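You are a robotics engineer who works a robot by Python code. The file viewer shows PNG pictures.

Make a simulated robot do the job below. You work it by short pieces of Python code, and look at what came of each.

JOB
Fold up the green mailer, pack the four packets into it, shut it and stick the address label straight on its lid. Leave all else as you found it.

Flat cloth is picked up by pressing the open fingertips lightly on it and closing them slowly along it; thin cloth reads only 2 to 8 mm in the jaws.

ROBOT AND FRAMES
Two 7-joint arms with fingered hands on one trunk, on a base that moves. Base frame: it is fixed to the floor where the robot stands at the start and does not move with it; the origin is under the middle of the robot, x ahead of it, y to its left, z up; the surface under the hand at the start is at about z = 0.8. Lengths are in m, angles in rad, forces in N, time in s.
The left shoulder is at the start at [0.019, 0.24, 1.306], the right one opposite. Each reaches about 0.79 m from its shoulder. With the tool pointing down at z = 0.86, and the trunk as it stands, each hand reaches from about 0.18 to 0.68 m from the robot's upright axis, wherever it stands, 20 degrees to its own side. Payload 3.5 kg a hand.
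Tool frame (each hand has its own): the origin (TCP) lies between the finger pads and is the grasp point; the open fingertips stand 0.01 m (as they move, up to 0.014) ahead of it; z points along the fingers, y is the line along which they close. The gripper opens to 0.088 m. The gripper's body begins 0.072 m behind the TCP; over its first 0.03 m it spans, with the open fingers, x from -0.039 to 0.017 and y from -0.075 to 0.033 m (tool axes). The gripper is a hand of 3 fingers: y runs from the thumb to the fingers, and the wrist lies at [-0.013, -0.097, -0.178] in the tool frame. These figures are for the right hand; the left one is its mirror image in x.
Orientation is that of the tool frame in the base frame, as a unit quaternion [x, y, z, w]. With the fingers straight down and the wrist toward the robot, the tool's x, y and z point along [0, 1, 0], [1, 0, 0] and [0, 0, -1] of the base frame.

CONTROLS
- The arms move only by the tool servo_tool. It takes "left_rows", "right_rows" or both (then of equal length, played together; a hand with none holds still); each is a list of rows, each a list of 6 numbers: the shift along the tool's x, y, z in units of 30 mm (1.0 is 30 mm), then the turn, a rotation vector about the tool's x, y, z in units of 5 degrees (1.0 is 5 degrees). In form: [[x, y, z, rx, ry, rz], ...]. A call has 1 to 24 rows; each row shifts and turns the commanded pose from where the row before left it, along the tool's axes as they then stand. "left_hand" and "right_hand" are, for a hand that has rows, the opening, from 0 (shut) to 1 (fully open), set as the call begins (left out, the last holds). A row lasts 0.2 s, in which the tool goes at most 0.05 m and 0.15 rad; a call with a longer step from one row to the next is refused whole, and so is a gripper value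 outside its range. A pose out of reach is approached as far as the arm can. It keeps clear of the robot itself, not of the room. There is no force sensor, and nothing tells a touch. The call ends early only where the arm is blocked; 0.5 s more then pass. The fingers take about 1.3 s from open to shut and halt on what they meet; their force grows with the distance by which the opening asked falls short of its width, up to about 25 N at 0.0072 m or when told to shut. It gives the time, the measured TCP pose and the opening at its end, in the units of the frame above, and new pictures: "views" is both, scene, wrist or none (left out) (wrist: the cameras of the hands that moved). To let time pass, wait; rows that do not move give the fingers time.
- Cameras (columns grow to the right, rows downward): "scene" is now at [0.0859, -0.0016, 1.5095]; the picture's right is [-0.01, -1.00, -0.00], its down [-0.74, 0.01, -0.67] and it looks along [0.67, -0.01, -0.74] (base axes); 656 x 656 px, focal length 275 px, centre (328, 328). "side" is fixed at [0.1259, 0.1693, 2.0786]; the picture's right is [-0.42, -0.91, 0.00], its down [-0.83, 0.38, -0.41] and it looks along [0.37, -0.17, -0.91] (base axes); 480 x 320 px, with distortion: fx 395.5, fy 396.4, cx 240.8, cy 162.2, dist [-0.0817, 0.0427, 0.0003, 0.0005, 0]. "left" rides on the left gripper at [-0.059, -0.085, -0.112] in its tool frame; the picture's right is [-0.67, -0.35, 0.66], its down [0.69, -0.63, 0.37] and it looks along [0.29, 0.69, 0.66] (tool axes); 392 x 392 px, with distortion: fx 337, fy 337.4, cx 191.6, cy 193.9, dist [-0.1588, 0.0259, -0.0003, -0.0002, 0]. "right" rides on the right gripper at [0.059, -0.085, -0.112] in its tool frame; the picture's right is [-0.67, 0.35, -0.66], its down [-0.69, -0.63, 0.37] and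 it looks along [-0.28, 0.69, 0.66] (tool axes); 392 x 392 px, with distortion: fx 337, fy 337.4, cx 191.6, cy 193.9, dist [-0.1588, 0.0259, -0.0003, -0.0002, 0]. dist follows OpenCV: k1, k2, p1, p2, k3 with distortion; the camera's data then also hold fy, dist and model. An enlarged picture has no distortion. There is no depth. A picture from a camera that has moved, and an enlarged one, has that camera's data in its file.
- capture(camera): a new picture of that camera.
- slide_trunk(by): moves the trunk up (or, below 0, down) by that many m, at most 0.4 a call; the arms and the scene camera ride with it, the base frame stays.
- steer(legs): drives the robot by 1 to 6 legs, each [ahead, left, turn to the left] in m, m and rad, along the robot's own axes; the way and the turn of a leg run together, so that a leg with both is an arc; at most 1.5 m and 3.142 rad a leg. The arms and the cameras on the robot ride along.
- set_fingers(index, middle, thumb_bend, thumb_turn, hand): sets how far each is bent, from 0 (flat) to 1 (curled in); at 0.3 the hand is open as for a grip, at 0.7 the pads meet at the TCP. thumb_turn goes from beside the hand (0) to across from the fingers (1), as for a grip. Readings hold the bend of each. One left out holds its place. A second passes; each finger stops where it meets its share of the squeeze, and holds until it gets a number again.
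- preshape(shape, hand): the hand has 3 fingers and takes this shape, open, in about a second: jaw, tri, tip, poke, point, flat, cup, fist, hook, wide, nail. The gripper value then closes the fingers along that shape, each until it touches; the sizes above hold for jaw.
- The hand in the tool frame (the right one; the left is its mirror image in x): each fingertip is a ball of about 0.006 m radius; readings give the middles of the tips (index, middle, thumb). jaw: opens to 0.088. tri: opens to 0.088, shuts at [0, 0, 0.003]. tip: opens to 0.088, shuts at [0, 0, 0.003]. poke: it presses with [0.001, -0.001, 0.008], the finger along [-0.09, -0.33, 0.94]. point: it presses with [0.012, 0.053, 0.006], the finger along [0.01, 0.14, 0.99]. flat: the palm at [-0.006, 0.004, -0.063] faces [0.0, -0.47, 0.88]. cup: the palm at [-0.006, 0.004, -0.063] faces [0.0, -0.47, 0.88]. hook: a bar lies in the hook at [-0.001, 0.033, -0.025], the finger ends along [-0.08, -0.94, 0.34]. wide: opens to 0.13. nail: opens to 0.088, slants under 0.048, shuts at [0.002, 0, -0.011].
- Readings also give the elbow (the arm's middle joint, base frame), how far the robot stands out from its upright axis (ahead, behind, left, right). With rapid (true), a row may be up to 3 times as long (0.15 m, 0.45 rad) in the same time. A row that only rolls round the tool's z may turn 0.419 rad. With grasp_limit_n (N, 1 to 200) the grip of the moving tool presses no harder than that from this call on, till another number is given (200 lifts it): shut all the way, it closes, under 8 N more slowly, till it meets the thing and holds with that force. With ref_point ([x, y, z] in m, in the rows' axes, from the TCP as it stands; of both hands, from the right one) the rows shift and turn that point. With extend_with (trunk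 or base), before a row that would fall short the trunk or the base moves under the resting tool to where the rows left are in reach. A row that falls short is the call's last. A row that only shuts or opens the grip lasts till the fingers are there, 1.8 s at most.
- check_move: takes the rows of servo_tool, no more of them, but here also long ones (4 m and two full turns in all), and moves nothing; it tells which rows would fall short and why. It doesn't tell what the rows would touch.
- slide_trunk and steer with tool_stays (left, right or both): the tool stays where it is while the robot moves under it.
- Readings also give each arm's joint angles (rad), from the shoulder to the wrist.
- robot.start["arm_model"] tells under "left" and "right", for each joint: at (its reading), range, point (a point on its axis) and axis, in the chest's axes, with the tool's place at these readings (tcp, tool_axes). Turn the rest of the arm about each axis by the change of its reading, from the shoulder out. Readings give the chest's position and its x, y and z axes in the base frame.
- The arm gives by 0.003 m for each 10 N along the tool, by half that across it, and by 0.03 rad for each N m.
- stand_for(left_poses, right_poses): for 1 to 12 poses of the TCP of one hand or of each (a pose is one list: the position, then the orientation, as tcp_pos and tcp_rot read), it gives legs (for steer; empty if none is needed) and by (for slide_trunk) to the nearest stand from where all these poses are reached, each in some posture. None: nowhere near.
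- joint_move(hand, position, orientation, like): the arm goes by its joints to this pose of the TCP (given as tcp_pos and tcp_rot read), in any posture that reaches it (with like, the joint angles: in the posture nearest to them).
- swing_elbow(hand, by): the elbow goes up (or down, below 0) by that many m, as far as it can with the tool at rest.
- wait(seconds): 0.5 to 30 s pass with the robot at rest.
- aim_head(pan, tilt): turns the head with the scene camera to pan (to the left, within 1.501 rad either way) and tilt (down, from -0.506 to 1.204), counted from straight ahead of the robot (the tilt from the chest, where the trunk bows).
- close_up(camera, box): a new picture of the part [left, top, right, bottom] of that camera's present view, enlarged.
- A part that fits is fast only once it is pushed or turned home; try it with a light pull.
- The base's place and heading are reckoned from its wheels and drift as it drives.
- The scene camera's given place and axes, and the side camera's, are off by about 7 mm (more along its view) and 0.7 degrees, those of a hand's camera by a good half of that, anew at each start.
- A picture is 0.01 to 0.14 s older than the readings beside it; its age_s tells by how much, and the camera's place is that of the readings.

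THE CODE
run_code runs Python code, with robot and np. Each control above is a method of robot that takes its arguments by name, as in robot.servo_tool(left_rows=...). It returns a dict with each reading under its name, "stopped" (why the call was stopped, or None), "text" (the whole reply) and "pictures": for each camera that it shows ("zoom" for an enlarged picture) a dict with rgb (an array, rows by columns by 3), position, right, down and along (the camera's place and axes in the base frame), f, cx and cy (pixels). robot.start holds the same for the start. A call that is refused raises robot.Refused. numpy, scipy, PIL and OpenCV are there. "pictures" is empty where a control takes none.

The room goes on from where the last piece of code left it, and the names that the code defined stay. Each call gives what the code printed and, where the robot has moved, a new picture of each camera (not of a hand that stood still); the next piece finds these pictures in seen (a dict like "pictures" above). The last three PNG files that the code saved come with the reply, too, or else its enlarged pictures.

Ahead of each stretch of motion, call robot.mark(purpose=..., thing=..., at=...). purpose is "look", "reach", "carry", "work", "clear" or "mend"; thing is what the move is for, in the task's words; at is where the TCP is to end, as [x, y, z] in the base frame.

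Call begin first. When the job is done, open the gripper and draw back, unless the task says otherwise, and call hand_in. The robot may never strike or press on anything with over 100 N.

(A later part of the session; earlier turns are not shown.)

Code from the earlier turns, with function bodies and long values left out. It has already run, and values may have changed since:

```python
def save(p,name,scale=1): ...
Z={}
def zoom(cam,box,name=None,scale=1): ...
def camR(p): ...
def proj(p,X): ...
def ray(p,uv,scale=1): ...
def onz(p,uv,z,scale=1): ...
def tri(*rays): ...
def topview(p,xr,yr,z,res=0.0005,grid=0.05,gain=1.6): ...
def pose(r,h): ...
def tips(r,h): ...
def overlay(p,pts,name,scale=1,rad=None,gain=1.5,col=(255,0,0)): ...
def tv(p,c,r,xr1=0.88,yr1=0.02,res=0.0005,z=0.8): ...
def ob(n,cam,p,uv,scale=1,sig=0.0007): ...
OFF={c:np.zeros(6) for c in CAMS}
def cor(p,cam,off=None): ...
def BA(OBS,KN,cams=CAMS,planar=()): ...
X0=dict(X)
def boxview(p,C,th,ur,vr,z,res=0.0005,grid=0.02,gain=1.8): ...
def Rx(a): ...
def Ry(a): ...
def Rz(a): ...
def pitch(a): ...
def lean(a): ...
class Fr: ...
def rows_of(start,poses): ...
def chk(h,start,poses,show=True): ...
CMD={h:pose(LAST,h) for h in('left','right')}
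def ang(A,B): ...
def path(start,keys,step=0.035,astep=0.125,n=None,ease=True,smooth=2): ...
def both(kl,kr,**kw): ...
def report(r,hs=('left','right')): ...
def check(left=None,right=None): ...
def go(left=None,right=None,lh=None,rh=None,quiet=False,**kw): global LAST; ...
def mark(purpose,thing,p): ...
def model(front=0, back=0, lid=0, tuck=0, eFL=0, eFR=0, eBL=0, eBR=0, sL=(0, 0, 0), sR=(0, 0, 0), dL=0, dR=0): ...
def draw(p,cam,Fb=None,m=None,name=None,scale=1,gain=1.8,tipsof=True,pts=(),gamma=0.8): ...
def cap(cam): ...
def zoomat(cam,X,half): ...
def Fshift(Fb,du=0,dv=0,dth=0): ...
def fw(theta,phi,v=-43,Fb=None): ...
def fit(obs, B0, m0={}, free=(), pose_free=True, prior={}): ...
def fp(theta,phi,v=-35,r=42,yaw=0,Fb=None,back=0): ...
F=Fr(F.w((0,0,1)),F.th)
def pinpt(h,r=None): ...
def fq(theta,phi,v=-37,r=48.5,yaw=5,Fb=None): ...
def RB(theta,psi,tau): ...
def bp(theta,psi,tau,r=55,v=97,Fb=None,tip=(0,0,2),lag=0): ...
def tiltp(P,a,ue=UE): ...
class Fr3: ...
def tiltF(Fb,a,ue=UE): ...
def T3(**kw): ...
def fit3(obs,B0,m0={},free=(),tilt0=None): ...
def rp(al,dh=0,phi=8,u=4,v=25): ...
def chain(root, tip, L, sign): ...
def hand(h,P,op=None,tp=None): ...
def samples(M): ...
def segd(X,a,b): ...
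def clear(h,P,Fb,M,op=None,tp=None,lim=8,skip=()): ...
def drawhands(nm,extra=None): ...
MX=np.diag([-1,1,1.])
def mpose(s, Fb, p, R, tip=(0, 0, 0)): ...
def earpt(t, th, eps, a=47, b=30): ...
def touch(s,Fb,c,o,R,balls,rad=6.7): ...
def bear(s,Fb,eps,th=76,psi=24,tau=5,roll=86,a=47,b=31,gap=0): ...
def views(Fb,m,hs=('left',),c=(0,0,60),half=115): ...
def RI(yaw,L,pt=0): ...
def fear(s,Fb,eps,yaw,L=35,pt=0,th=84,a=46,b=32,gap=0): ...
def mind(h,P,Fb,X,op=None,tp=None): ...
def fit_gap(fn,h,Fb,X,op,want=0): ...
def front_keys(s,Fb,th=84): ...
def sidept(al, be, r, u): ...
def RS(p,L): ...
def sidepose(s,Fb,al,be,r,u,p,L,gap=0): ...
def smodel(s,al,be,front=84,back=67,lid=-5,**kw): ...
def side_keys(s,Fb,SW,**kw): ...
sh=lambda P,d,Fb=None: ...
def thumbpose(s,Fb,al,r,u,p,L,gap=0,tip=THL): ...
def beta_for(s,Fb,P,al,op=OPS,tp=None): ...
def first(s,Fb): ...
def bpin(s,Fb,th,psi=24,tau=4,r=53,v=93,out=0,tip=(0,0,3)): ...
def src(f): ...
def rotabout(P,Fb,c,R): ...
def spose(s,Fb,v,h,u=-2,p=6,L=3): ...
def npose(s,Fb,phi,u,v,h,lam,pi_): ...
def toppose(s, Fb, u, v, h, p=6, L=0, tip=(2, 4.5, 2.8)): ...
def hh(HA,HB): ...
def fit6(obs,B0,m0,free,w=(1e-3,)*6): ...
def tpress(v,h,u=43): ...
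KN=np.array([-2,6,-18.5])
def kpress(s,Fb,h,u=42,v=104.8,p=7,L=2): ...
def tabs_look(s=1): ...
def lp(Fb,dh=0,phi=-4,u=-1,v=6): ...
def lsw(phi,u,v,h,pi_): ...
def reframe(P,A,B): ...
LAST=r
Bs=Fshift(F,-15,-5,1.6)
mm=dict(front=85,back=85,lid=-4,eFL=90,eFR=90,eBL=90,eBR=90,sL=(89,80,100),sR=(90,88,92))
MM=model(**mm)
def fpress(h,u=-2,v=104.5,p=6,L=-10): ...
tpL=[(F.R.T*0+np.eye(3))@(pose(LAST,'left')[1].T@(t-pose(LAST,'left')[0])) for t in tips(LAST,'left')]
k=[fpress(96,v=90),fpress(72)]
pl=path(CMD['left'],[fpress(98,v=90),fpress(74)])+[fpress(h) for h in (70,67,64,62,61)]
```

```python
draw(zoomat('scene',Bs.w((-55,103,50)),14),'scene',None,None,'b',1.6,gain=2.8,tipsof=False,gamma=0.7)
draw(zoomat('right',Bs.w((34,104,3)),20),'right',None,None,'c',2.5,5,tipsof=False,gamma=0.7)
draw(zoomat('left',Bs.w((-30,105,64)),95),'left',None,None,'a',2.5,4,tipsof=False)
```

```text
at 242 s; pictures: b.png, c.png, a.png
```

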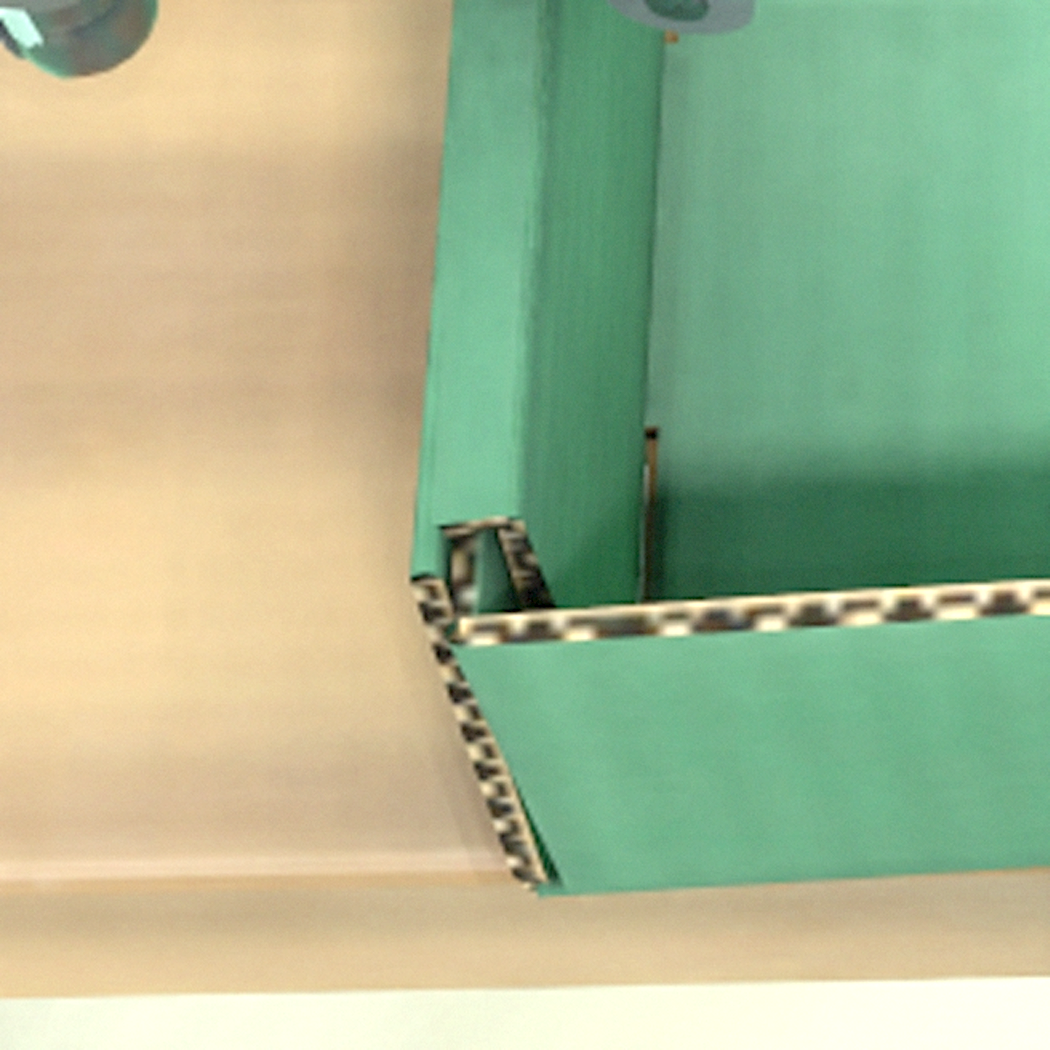

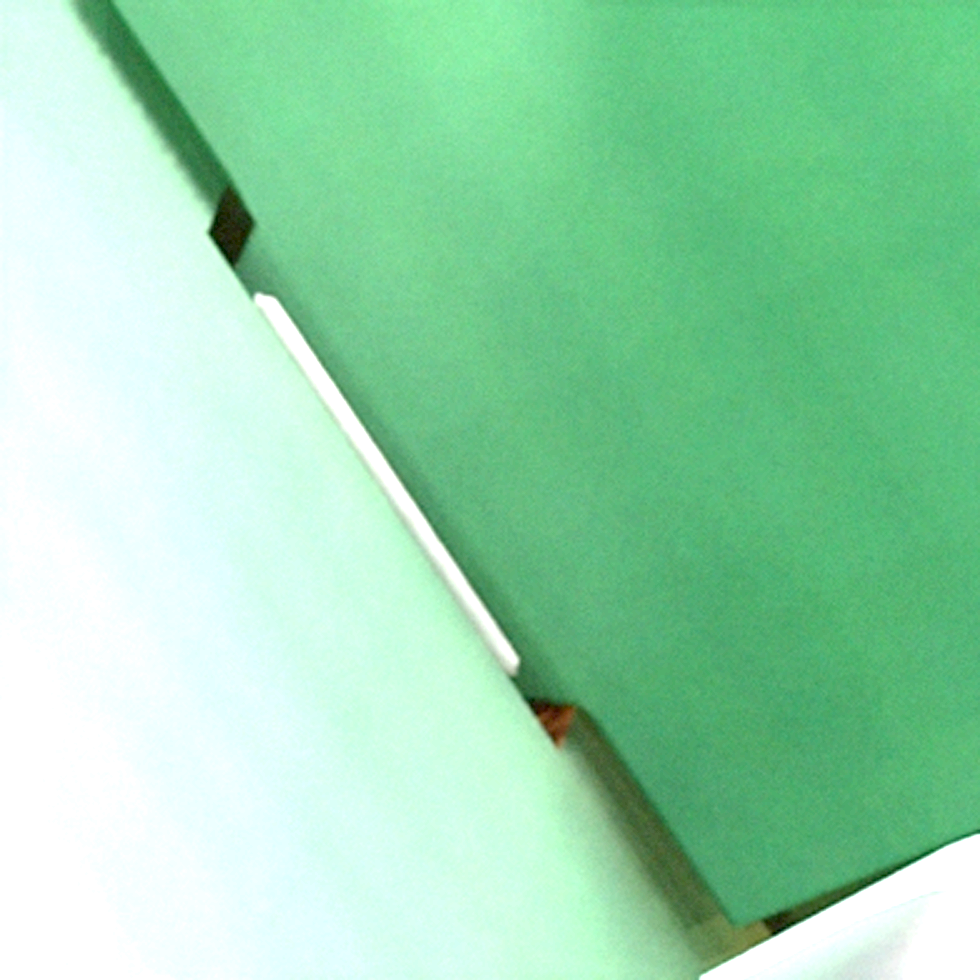

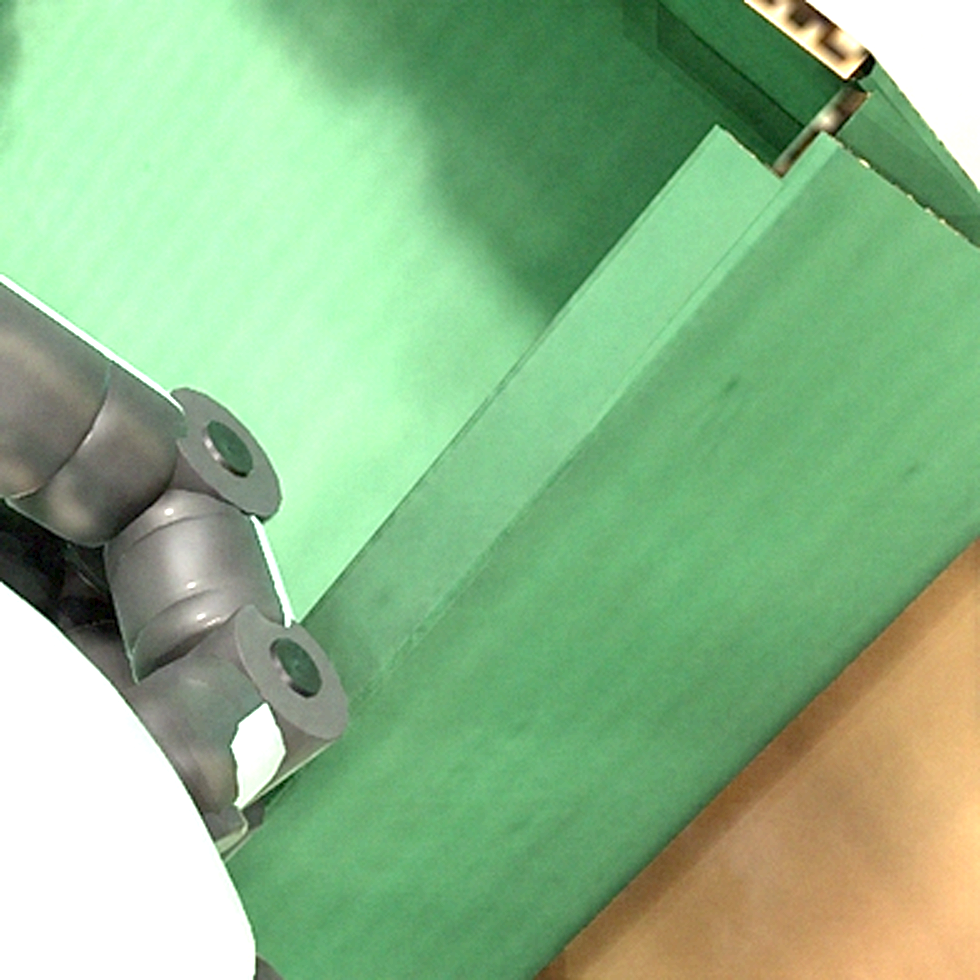

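```python
go([fpress(60,v=103.3),fpress(58.5,v=102),fpress(57.5,v=101)],None)
draw(zoomat('right',Bs.w((0,104,35)),75),'right',None,None,'c',2.5,5,tipsof=False,gamma=0.7)
draw(zoomat('scene',Bs.w((0,100,45)),35),'scene',None,None,'b',1.6,gain=2.2,tipsof=False,gamma=0.7)
```

```text
left tcp [-19.6 103.3  49. ] err [ 0.5 -1.8  8.8] rot [-0.8 -0.7  0.1] w 0.0319 tips [[-28.2, 108.9, 87.9], [-17.6, 109.0, 87.9], [-23.9, 138.6, 51.1]] elb [-202.  400.  264.]
at 243 s; pictures: scene, side, c.png, b.png
```

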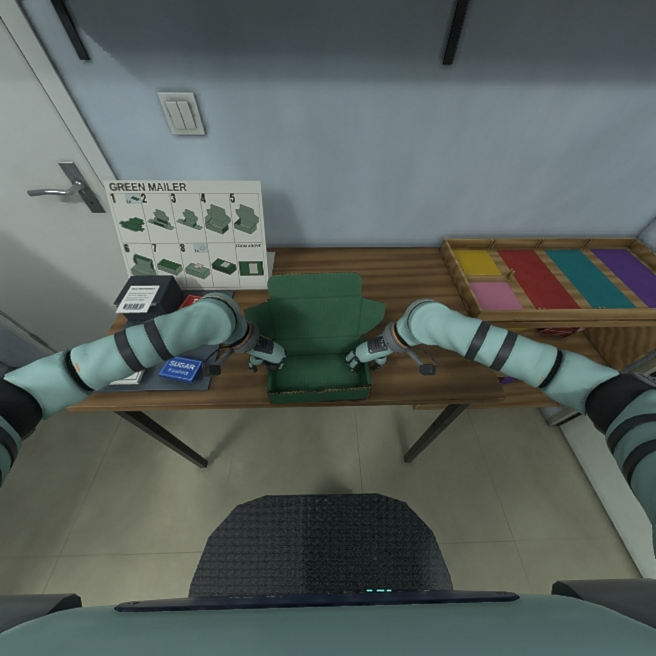

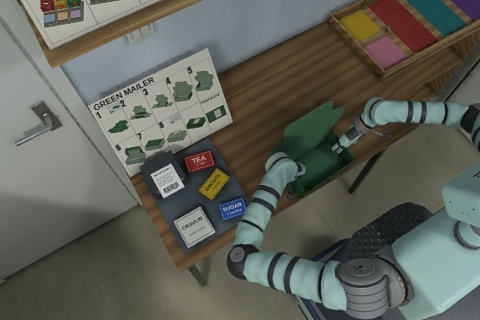

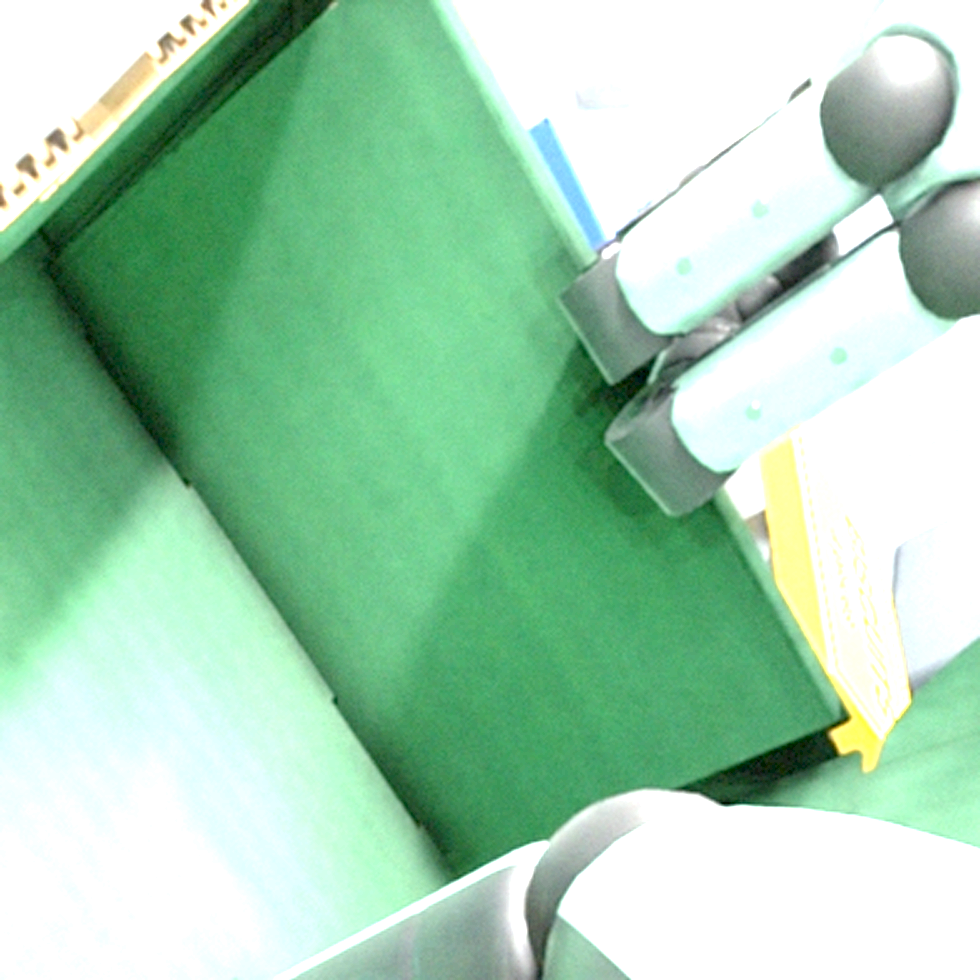

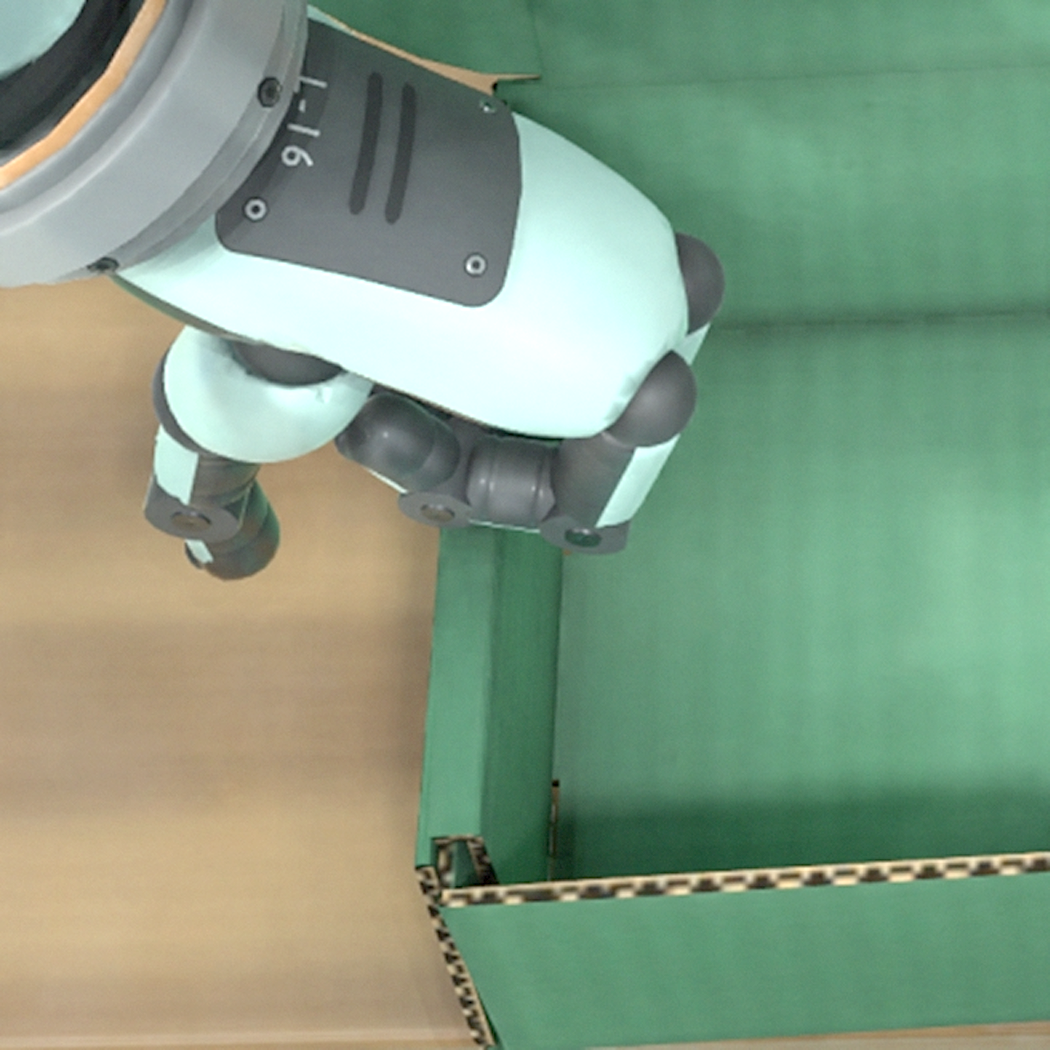

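```python
for k_,v_ in X0.items(): print(k_,np.round(F.b(v_),1))
draw(zoomat('side',F.w((100,390,30)),62),'side',None,None,'s',2.5,gain=1.7,tipsof=False)
draw(zoomat('scene',F.w((90,400,30)),70),'scene',None,None,'b',1.6,gain=1.7,tipsof=False)
draw(zoomat('right',F.w((50,350,25)),55),'right',None,None,'c',2.5,1.6,tipsof=False)
```

```text
bisBL [ 67.1 369.1  29.3]
bisBR [103.9 277.1  28.4]
bisTL [118.5 389.7  27.2]
bisTR [153.3 297.8  29.8]
card [294.6 149.3  -0.4]
dfL [229.1 158.7  -0.5]
dfR [ 230.9 -153.7   -2.8]
eL [ 67.7 111.2  -0.7]
iwL [ 60.7 248.1  -1.2]
iwLf [-56.9 248.6   0.7]
labBL [134.4 504.4  80.3]
labBR [132.8 428.   82.5]
labTL [227.6 504.2  82.8]
labTR [228.7 427.7  80.7]
lidL [257.4 102.7  -3.2]
lidR [256.8 -97.2  -2.5]
matTR [286.  257.8   3.7]
nL [133.3 103.5  -0.7]
nR [133.5 -97.9  -1.1]
napBL [-33.3 512.1  30.2]
napTL [ 64.8 512.9  29.2]
napTR [ 65.1 412.7  27.8]
notch [-116.9    1.6    0.5]
slLB [ 36.1 106.9  -0.6]
slLF [-31.5 106.7  -0.7]
slRB [  36.1 -102.1   -0.8]
sugBL [-14.9 371.   25.8]
sugBR [-32.9 288.8  26.8]
sugTL [ 38.  359.7  26.4]
sugTR [ 18.5 278.6  28.1]
teaBR [168.  296.1  32.9]
teaTL [249.9 376.1  25. ]
teaTR [227.4 284.1  26.7]
L0i [-50.8 415.1 239. ]
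R0i [-34.6  28.5 255.6]
L0m [-48.9 429.2 237.2]
R0m [-35.4  14.1 254.3]
L0t [-148.6  432.4  238.7]
R0t [-133.4   35.7  256.6]
at 243 s; pictures: s.png, b.png, c.png
```

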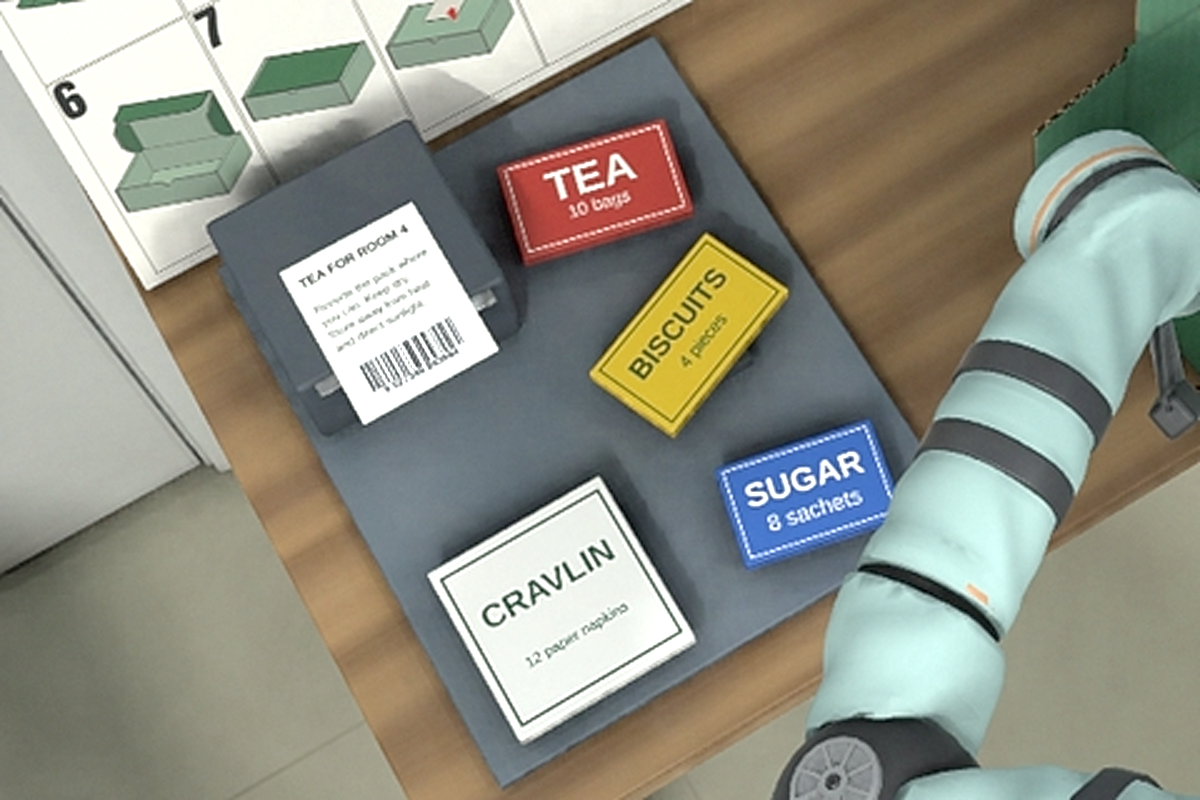

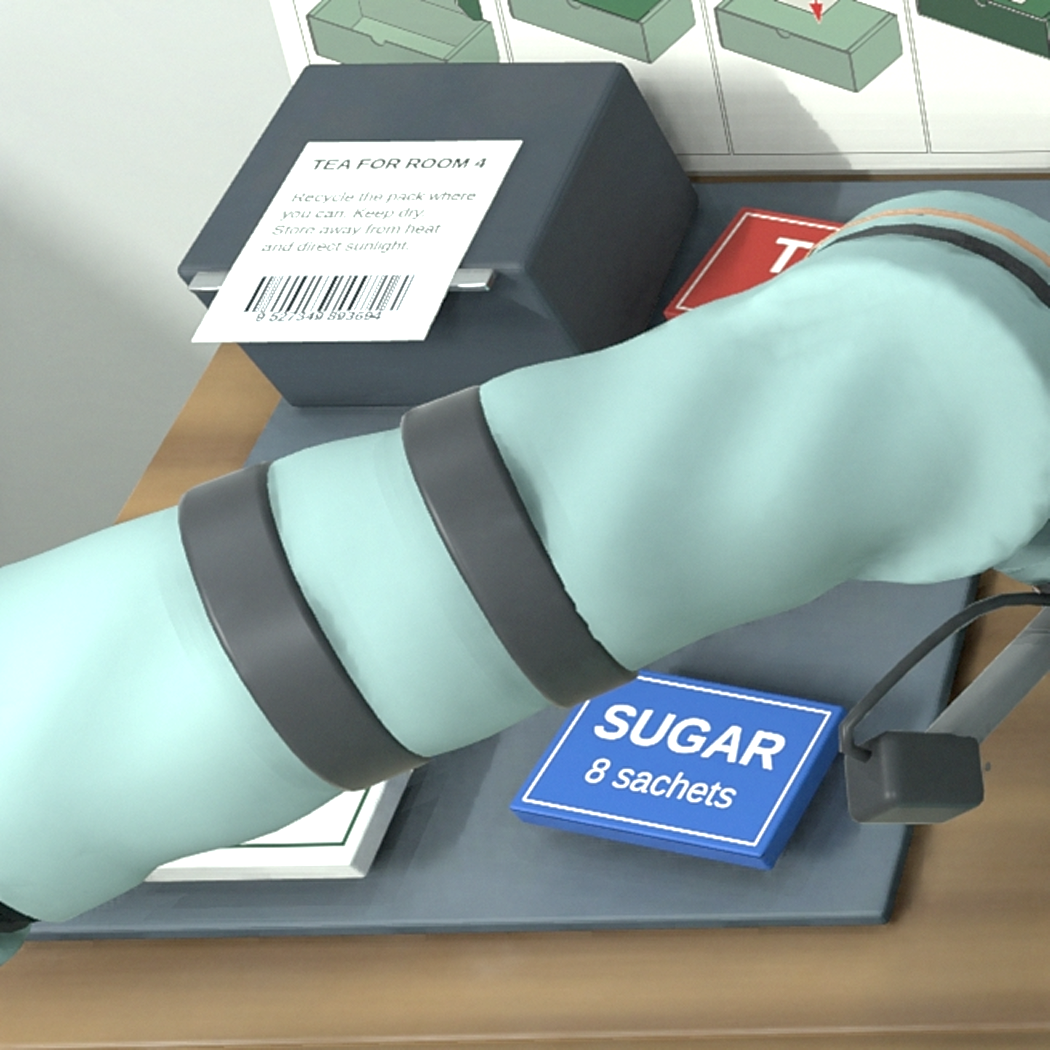

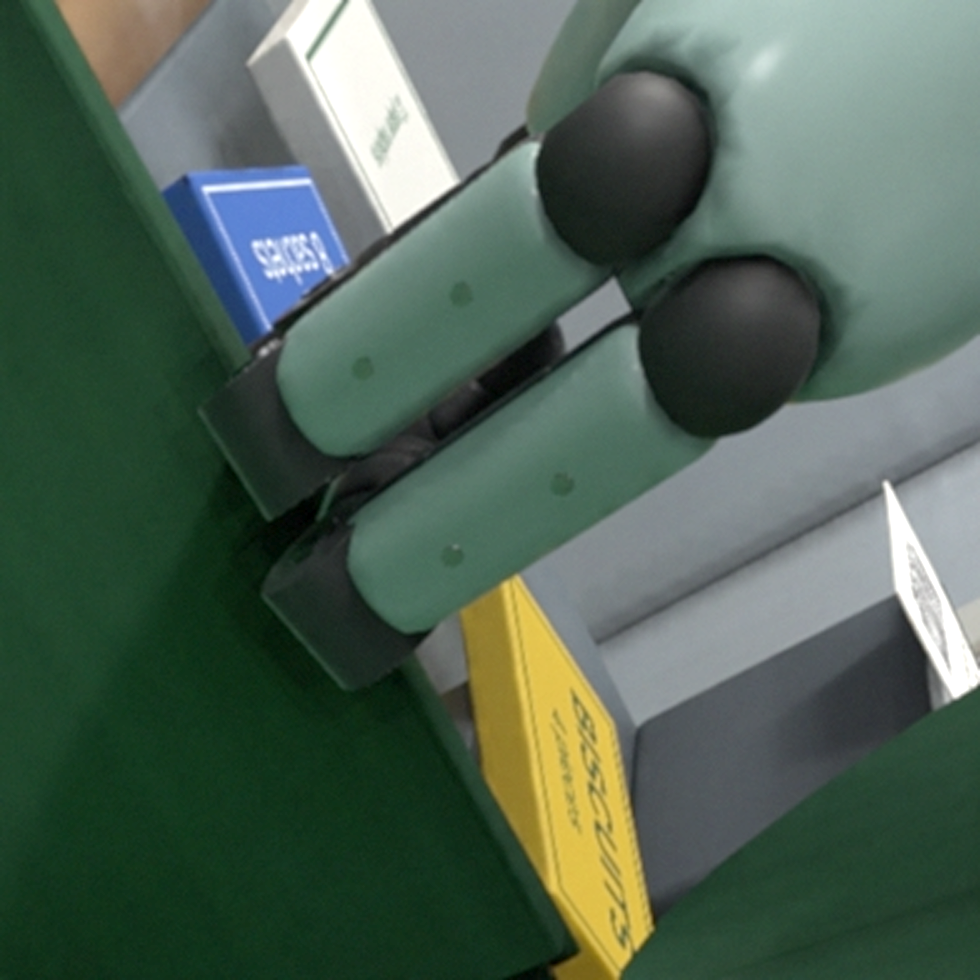

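```python
draw(zoomat('scene',F.w((-10,365,22)),36),'scene',None,None,'b',1.6,gain=1.7,tipsof=False)
draw(zoomat('right',F.w((-20,400,22)),22),'right',None,None,'c',2.5,1.8,tipsof=False)
draw(zoomat('side',F.w((100,390,30)),50),'side',None,None,'s',3,gain=1.5,tipsof=False)
print(OFF)
```

```text
{'scene': array([ 0.0023, -0.0011, -0.0028, -0.0049,  0.014 ,  0.0011]), 'side': array([ 0.0007, -0.0007, -0.0015,  0.0021, -0.0091, -0.0021]), 'left': array([-0.0022, -0.0004,  0.0043,  0.006 ,  0.0025, -0.0057]), 'right': array([ 0.0032,  0.0012,  0.007 , -0.003 ,  0.0015, -0.0005])}
at 243 s; pictures: b.png, c.png, s.png
```

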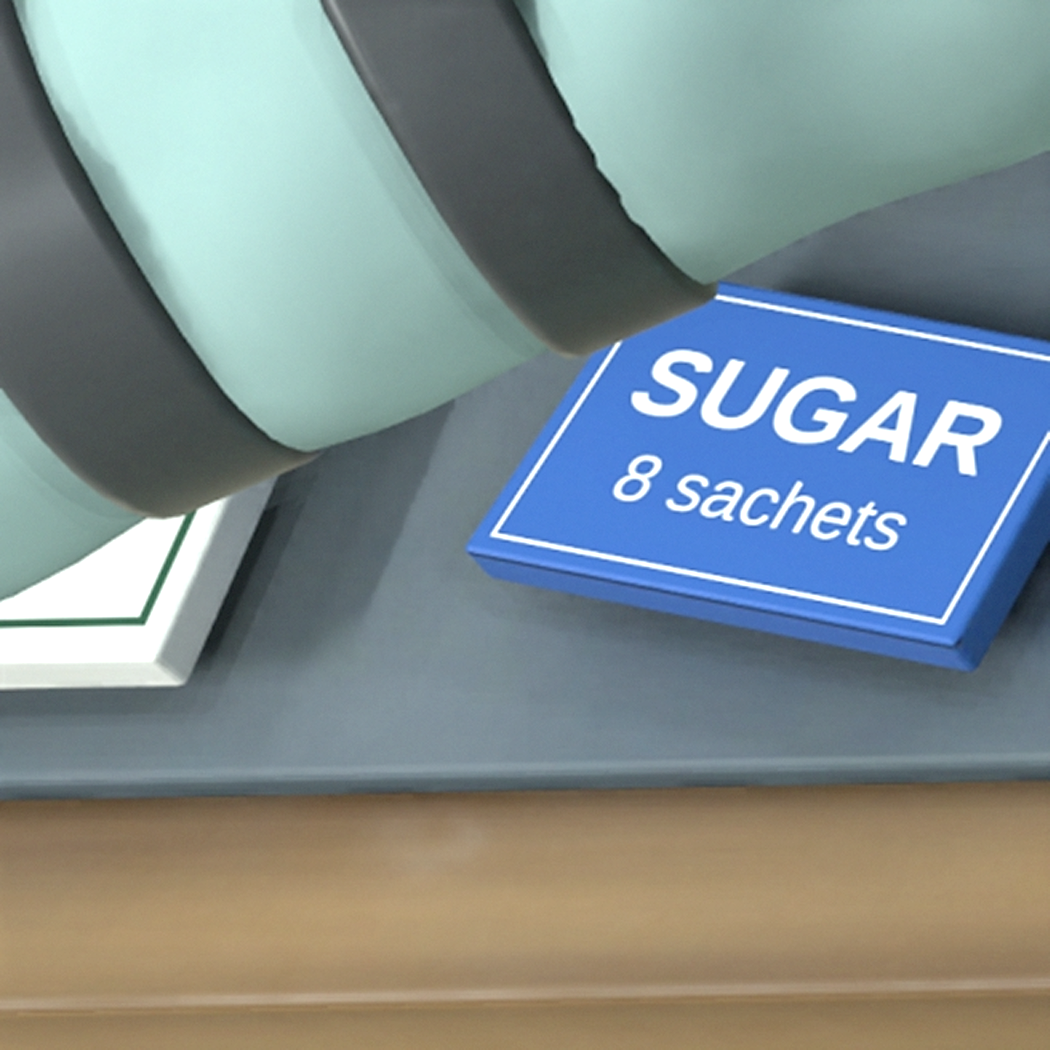

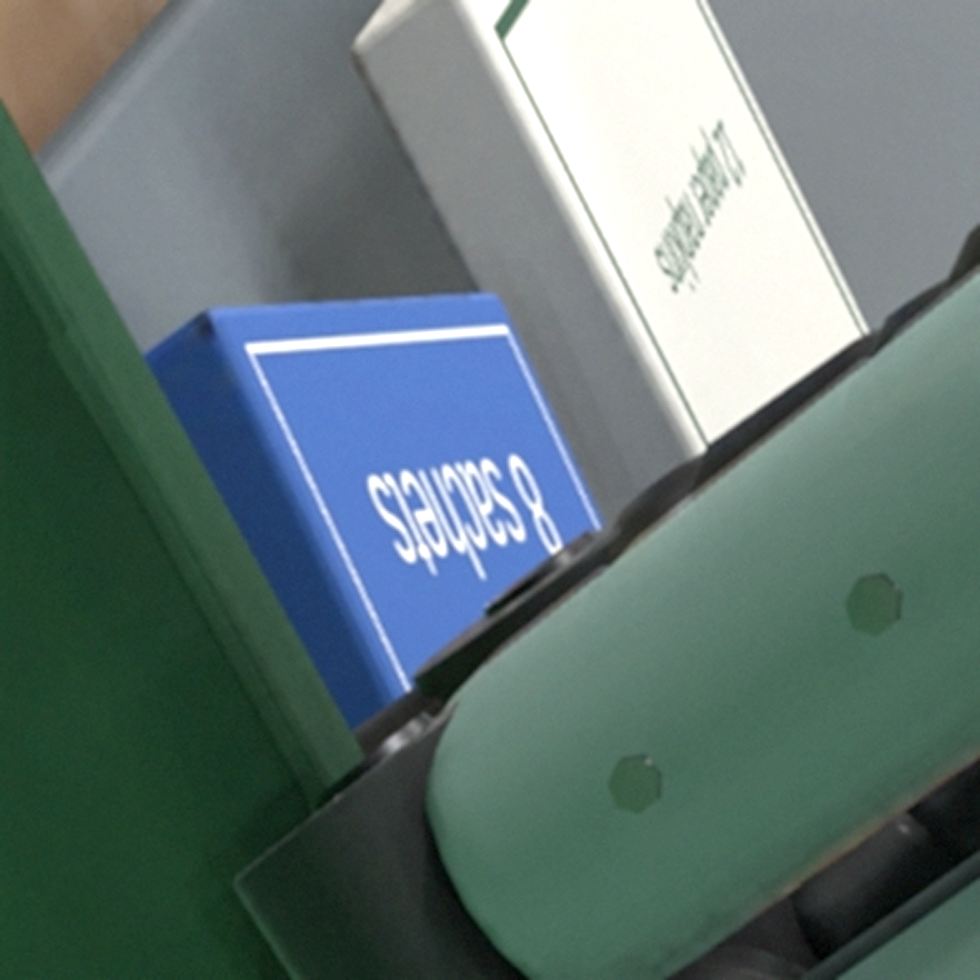

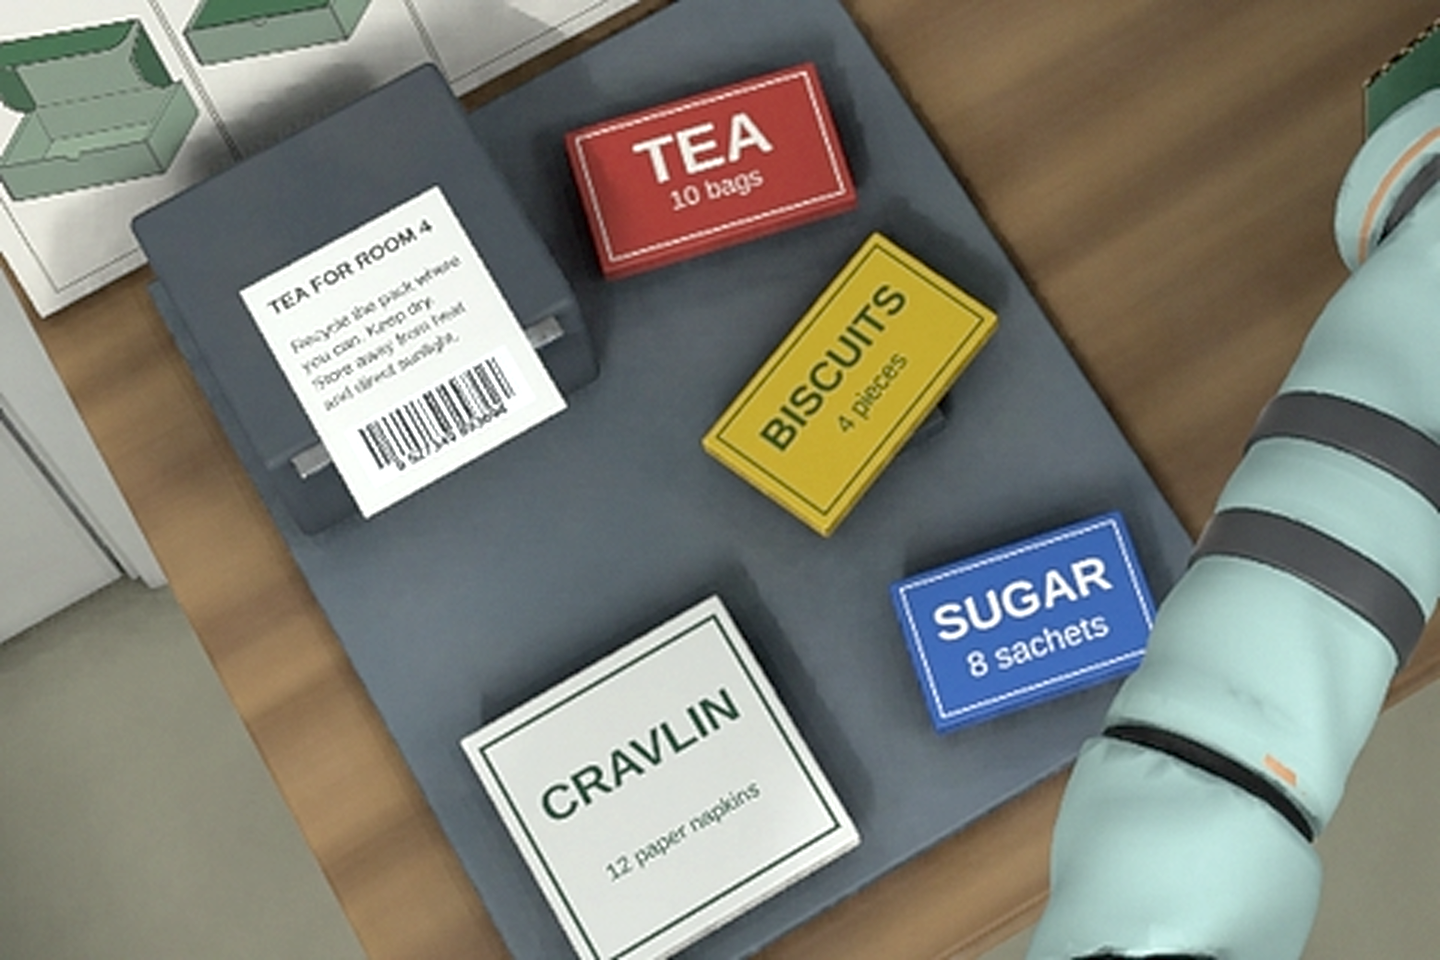

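```python
print('sugar line BR',end=' '); T3(b=(943,623),c=(249,347))
print('sugar line BL',end=' '); T3(b=(492,534),c=(508,329)); T3(b=(492,534),c=(508,329),s=(944,716))
print('nap line BR',end=' '); T3(b=(145,621),c=(500,36)); T3(b=(145,621),c=(500,36),s=(840,826))
print('nap bottom BR',end=' '); T3(b=(184,686),c=(354,52))
S=lambda uv,z:np.round(F.b(onz(cor(Z['s'],'side'),uv,z,Z['s']['scale'])),1)
for n,uv in dict(sBL=(944,716),sTL=(902,590),sTR=(1113,520),nBR=(840,826),nTR=(713,615),nTL=(479,746)).items(): print(n,S(uv,0.827))
Bq=lambda uv,z:np.round(F.b(onz(cor(Z['b'],'scene'),uv,z,Z['b']['scale'])),1)
for z in (0.812,0.815,0.818): print('sug bottom',Bq((974,669),z),Bq((491,578),z),'nap',Bq((184,686),z))
print('sug top',Bq((958,643),0.8265),Bq((468,549),0.8265),'nap top',Bq((158,661),0.829))
```

```text
sugar line BR [-33.1 289.6  27.5] [1.4 1.4]
sugar line BL [-15.6 366.1  27.3] [1.6 1.6]
[-14.4 367.4  26.7] [1.  2.5 1.8]
nap line BR [-30.  415.2  27.2] [1.6 1.6]
[-28.9 416.7  26.6] [1.1 2.4 1.6]
nap bottom BR [-36.3 411.6  17.6] [1.4 1.4]
sBL [-12.7 367.8  27. ]
sTL [ 33.8 357.4  27. ]
sTR [ 17.4 281.6  27. ]
nBR [-27.4 417.2  27. ]
nTR [ 60.2 417.9  27. ]
nTL [ 61.2 508.8  27. ]
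sug bottom [-31.6 290.8  12. ] [-13.4 374.   12. ] nap [-31.9 416.2  12. ]
sug bottom [-33.2 289.3  15. ] [-15.  372.1  15. ] nap [-33.4 414.   15. ]
sug bottom [-34.7 287.7  18. ] [-16.7 370.1  18. ] nap [-35.  411.9  18. ]
sug top [-34.5 287.1  26.5] [-16.  370.   26.5] nap top [-36.3 409.6  29. ]
at 243 s; pictures: none, as the robot has not moved
```

```python
def Sc(uv,h): return S(uv,0.8+h/1000)[:2]+[-2.3,-1.5]
PK={}
for n,uvs,h in (('tea',[(574,139),(806,70),(844,195),(611,262)],30),('bis',[(875,249),(983,318),(824,513),(717,440)],28.5),('sug',[(902,590),(1113,520),(1155,647),(944,716)],27)):
    c=np.array([Sc(uv,h) for uv in uvs]); print(n,np.round(c,1).tolist(),'centre',np.round(c.mean(0),1),'sides',np.round(np.linalg.norm(c-np.roll(c,-1,0),axis=1),1),'dirs',np.round([np.degrees(np.arctan2(*(b-a)[::-1])) for a,b in zip(c,np.roll(c,-1,0))],1))
for p_ in (8,14):
    Pn=F.pose((14,461.5,22),RS(p_,0))
    check([sh(CMD['left'],(0,0,60)),sh(Pn,(0,0,60)),Pn],None)
Rpark=mpose(-1,Bs,(50,195,160),RI(25,25),(2,49.5,2.5))
kr=[sh(CMD['right'],(0,0,55)),Rpark]
pr=path(CMD['right'],kr); check(None,pr)
for P in pr: print(np.round(Bs.b(P[0])),clear('right',P,Bs,MM,op=0.35,lim=8))
```

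```text
tea [[242.2, 372.4], [222.2, 286.2], [171.1, 299.2], [192.2, 383.9]] centre [206.9 335.4] sides [88.5 52.7 87.3 51.3] dirs [-103.1  165.7   76.   -13. ]
bis [[147.4, 300.0], [103.9, 280.4], [69.7, 365.3], [113.1, 384.2]] centre [108.5 332.5] sides [47.7 91.5 47.3 90.9] dirs [-155.7  111.9   23.5  -67.8]
sug [[31.5, 355.9], [15.1, 280.1], [-31.8, 291.7], [-15.0, 366.3]] centre [ -0.1 323.5] sides [77.6 48.3 76.5 47.6] dirs [-102.2  166.1   77.3  -12.6]
CHECK: every row is in reach
CHECK: every row is in reach
CHECK: every row is in reach
[   1. -109.   48.] []
[   1. -109.   80.] []
[   5. -127.   95.] []
[  10. -151.  106.] []
[  15. -176.  116.] []
[  21. -200.  126.] []
[  26. -224.  136.] []
[  29. -236.  141.] []
at 243 s; pictures: scene, side
```

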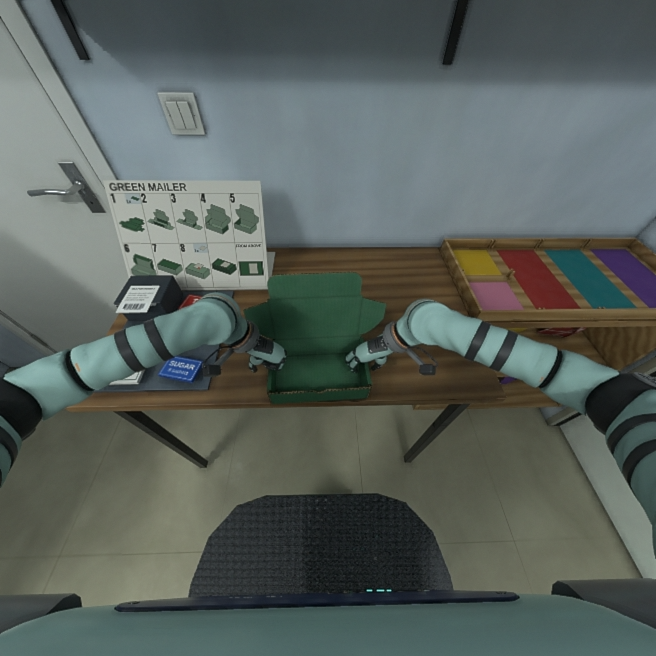

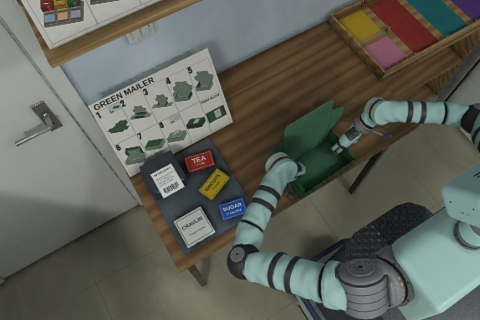

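```python
Pn=F.pose((14,461.5,22.5),RS(8,0))
L1=sh(CMD['left'],(0,8,62)); R1=sh(CMD['right'],(0,0,55))
mark('clear','green mailer (side walls locked)',L1)
pl,pr=both([L1],[R1]); go(pl,pr,quiet=True)
Hn=sh(Pn,(0,0,38))
mark('reach','napkin packet',Pn)
pl,pr=both([sh(Pn,(-15,-110,75)),Hn],[Rpark],step=0.042); go(pl,pr,lh=1.0,rh=1.0,quiet=True)
LAST=robot.preshape(shape='wide',hand='left'); report(LAST)
def rect(c,a,b,yaw,h): 
    R=Rz(yaw); return np.array([np.r_[c,0]+R@np.array([x*a/2,y*b/2,0])+[0,0,h] for x,y in((1,1),(1,-1),(-1,-1),(-1,1))])
PM={'nap':rect((14.3,461.4),88,91,0,27.5),'sug':rect((-0.3,323.2),48,77.3,-13,27),'bis':rect((108.5,332.5),47.5,91.2,23,28.5),'tea':rect((206.9,335.4),52,88,-13.6,30)}
draw(cap('left'),'left',F,PM,'a',2.5,1.8)
draw(zoomat('scene',F.w((100,390,30)),60),'scene',F,PM,'b',1.6,gain=1.6)
draw(cap('right'),'right',Bs,MM,'c',2.5,2)
```

```text
left tcp [ 15.3 461.9  56.8] err [ 1.3  0.4 -3.7] rot [-0.   0.1 -0. ] w 0.1277 tips [[8.6, 393.4, 66.8], [23.7, 392.8, 66.5], [14.5, 532.6, 69.3]] elb [-269.  476.  304.]
right tcp [  19.4 -239.3  143.4] err [-1.   0.6  2.1] rot [ 0.  -0.3 -0.1] w 0.0816 tips [[32.5, -195.3, 162.2], [46.7, -199.6, 161.1], [1.6, -280.6, 120.8]] elb [-301. -504.  288.]
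at 253 s; pictures: scene, right, left, side, a.png, b.png, c.png
```

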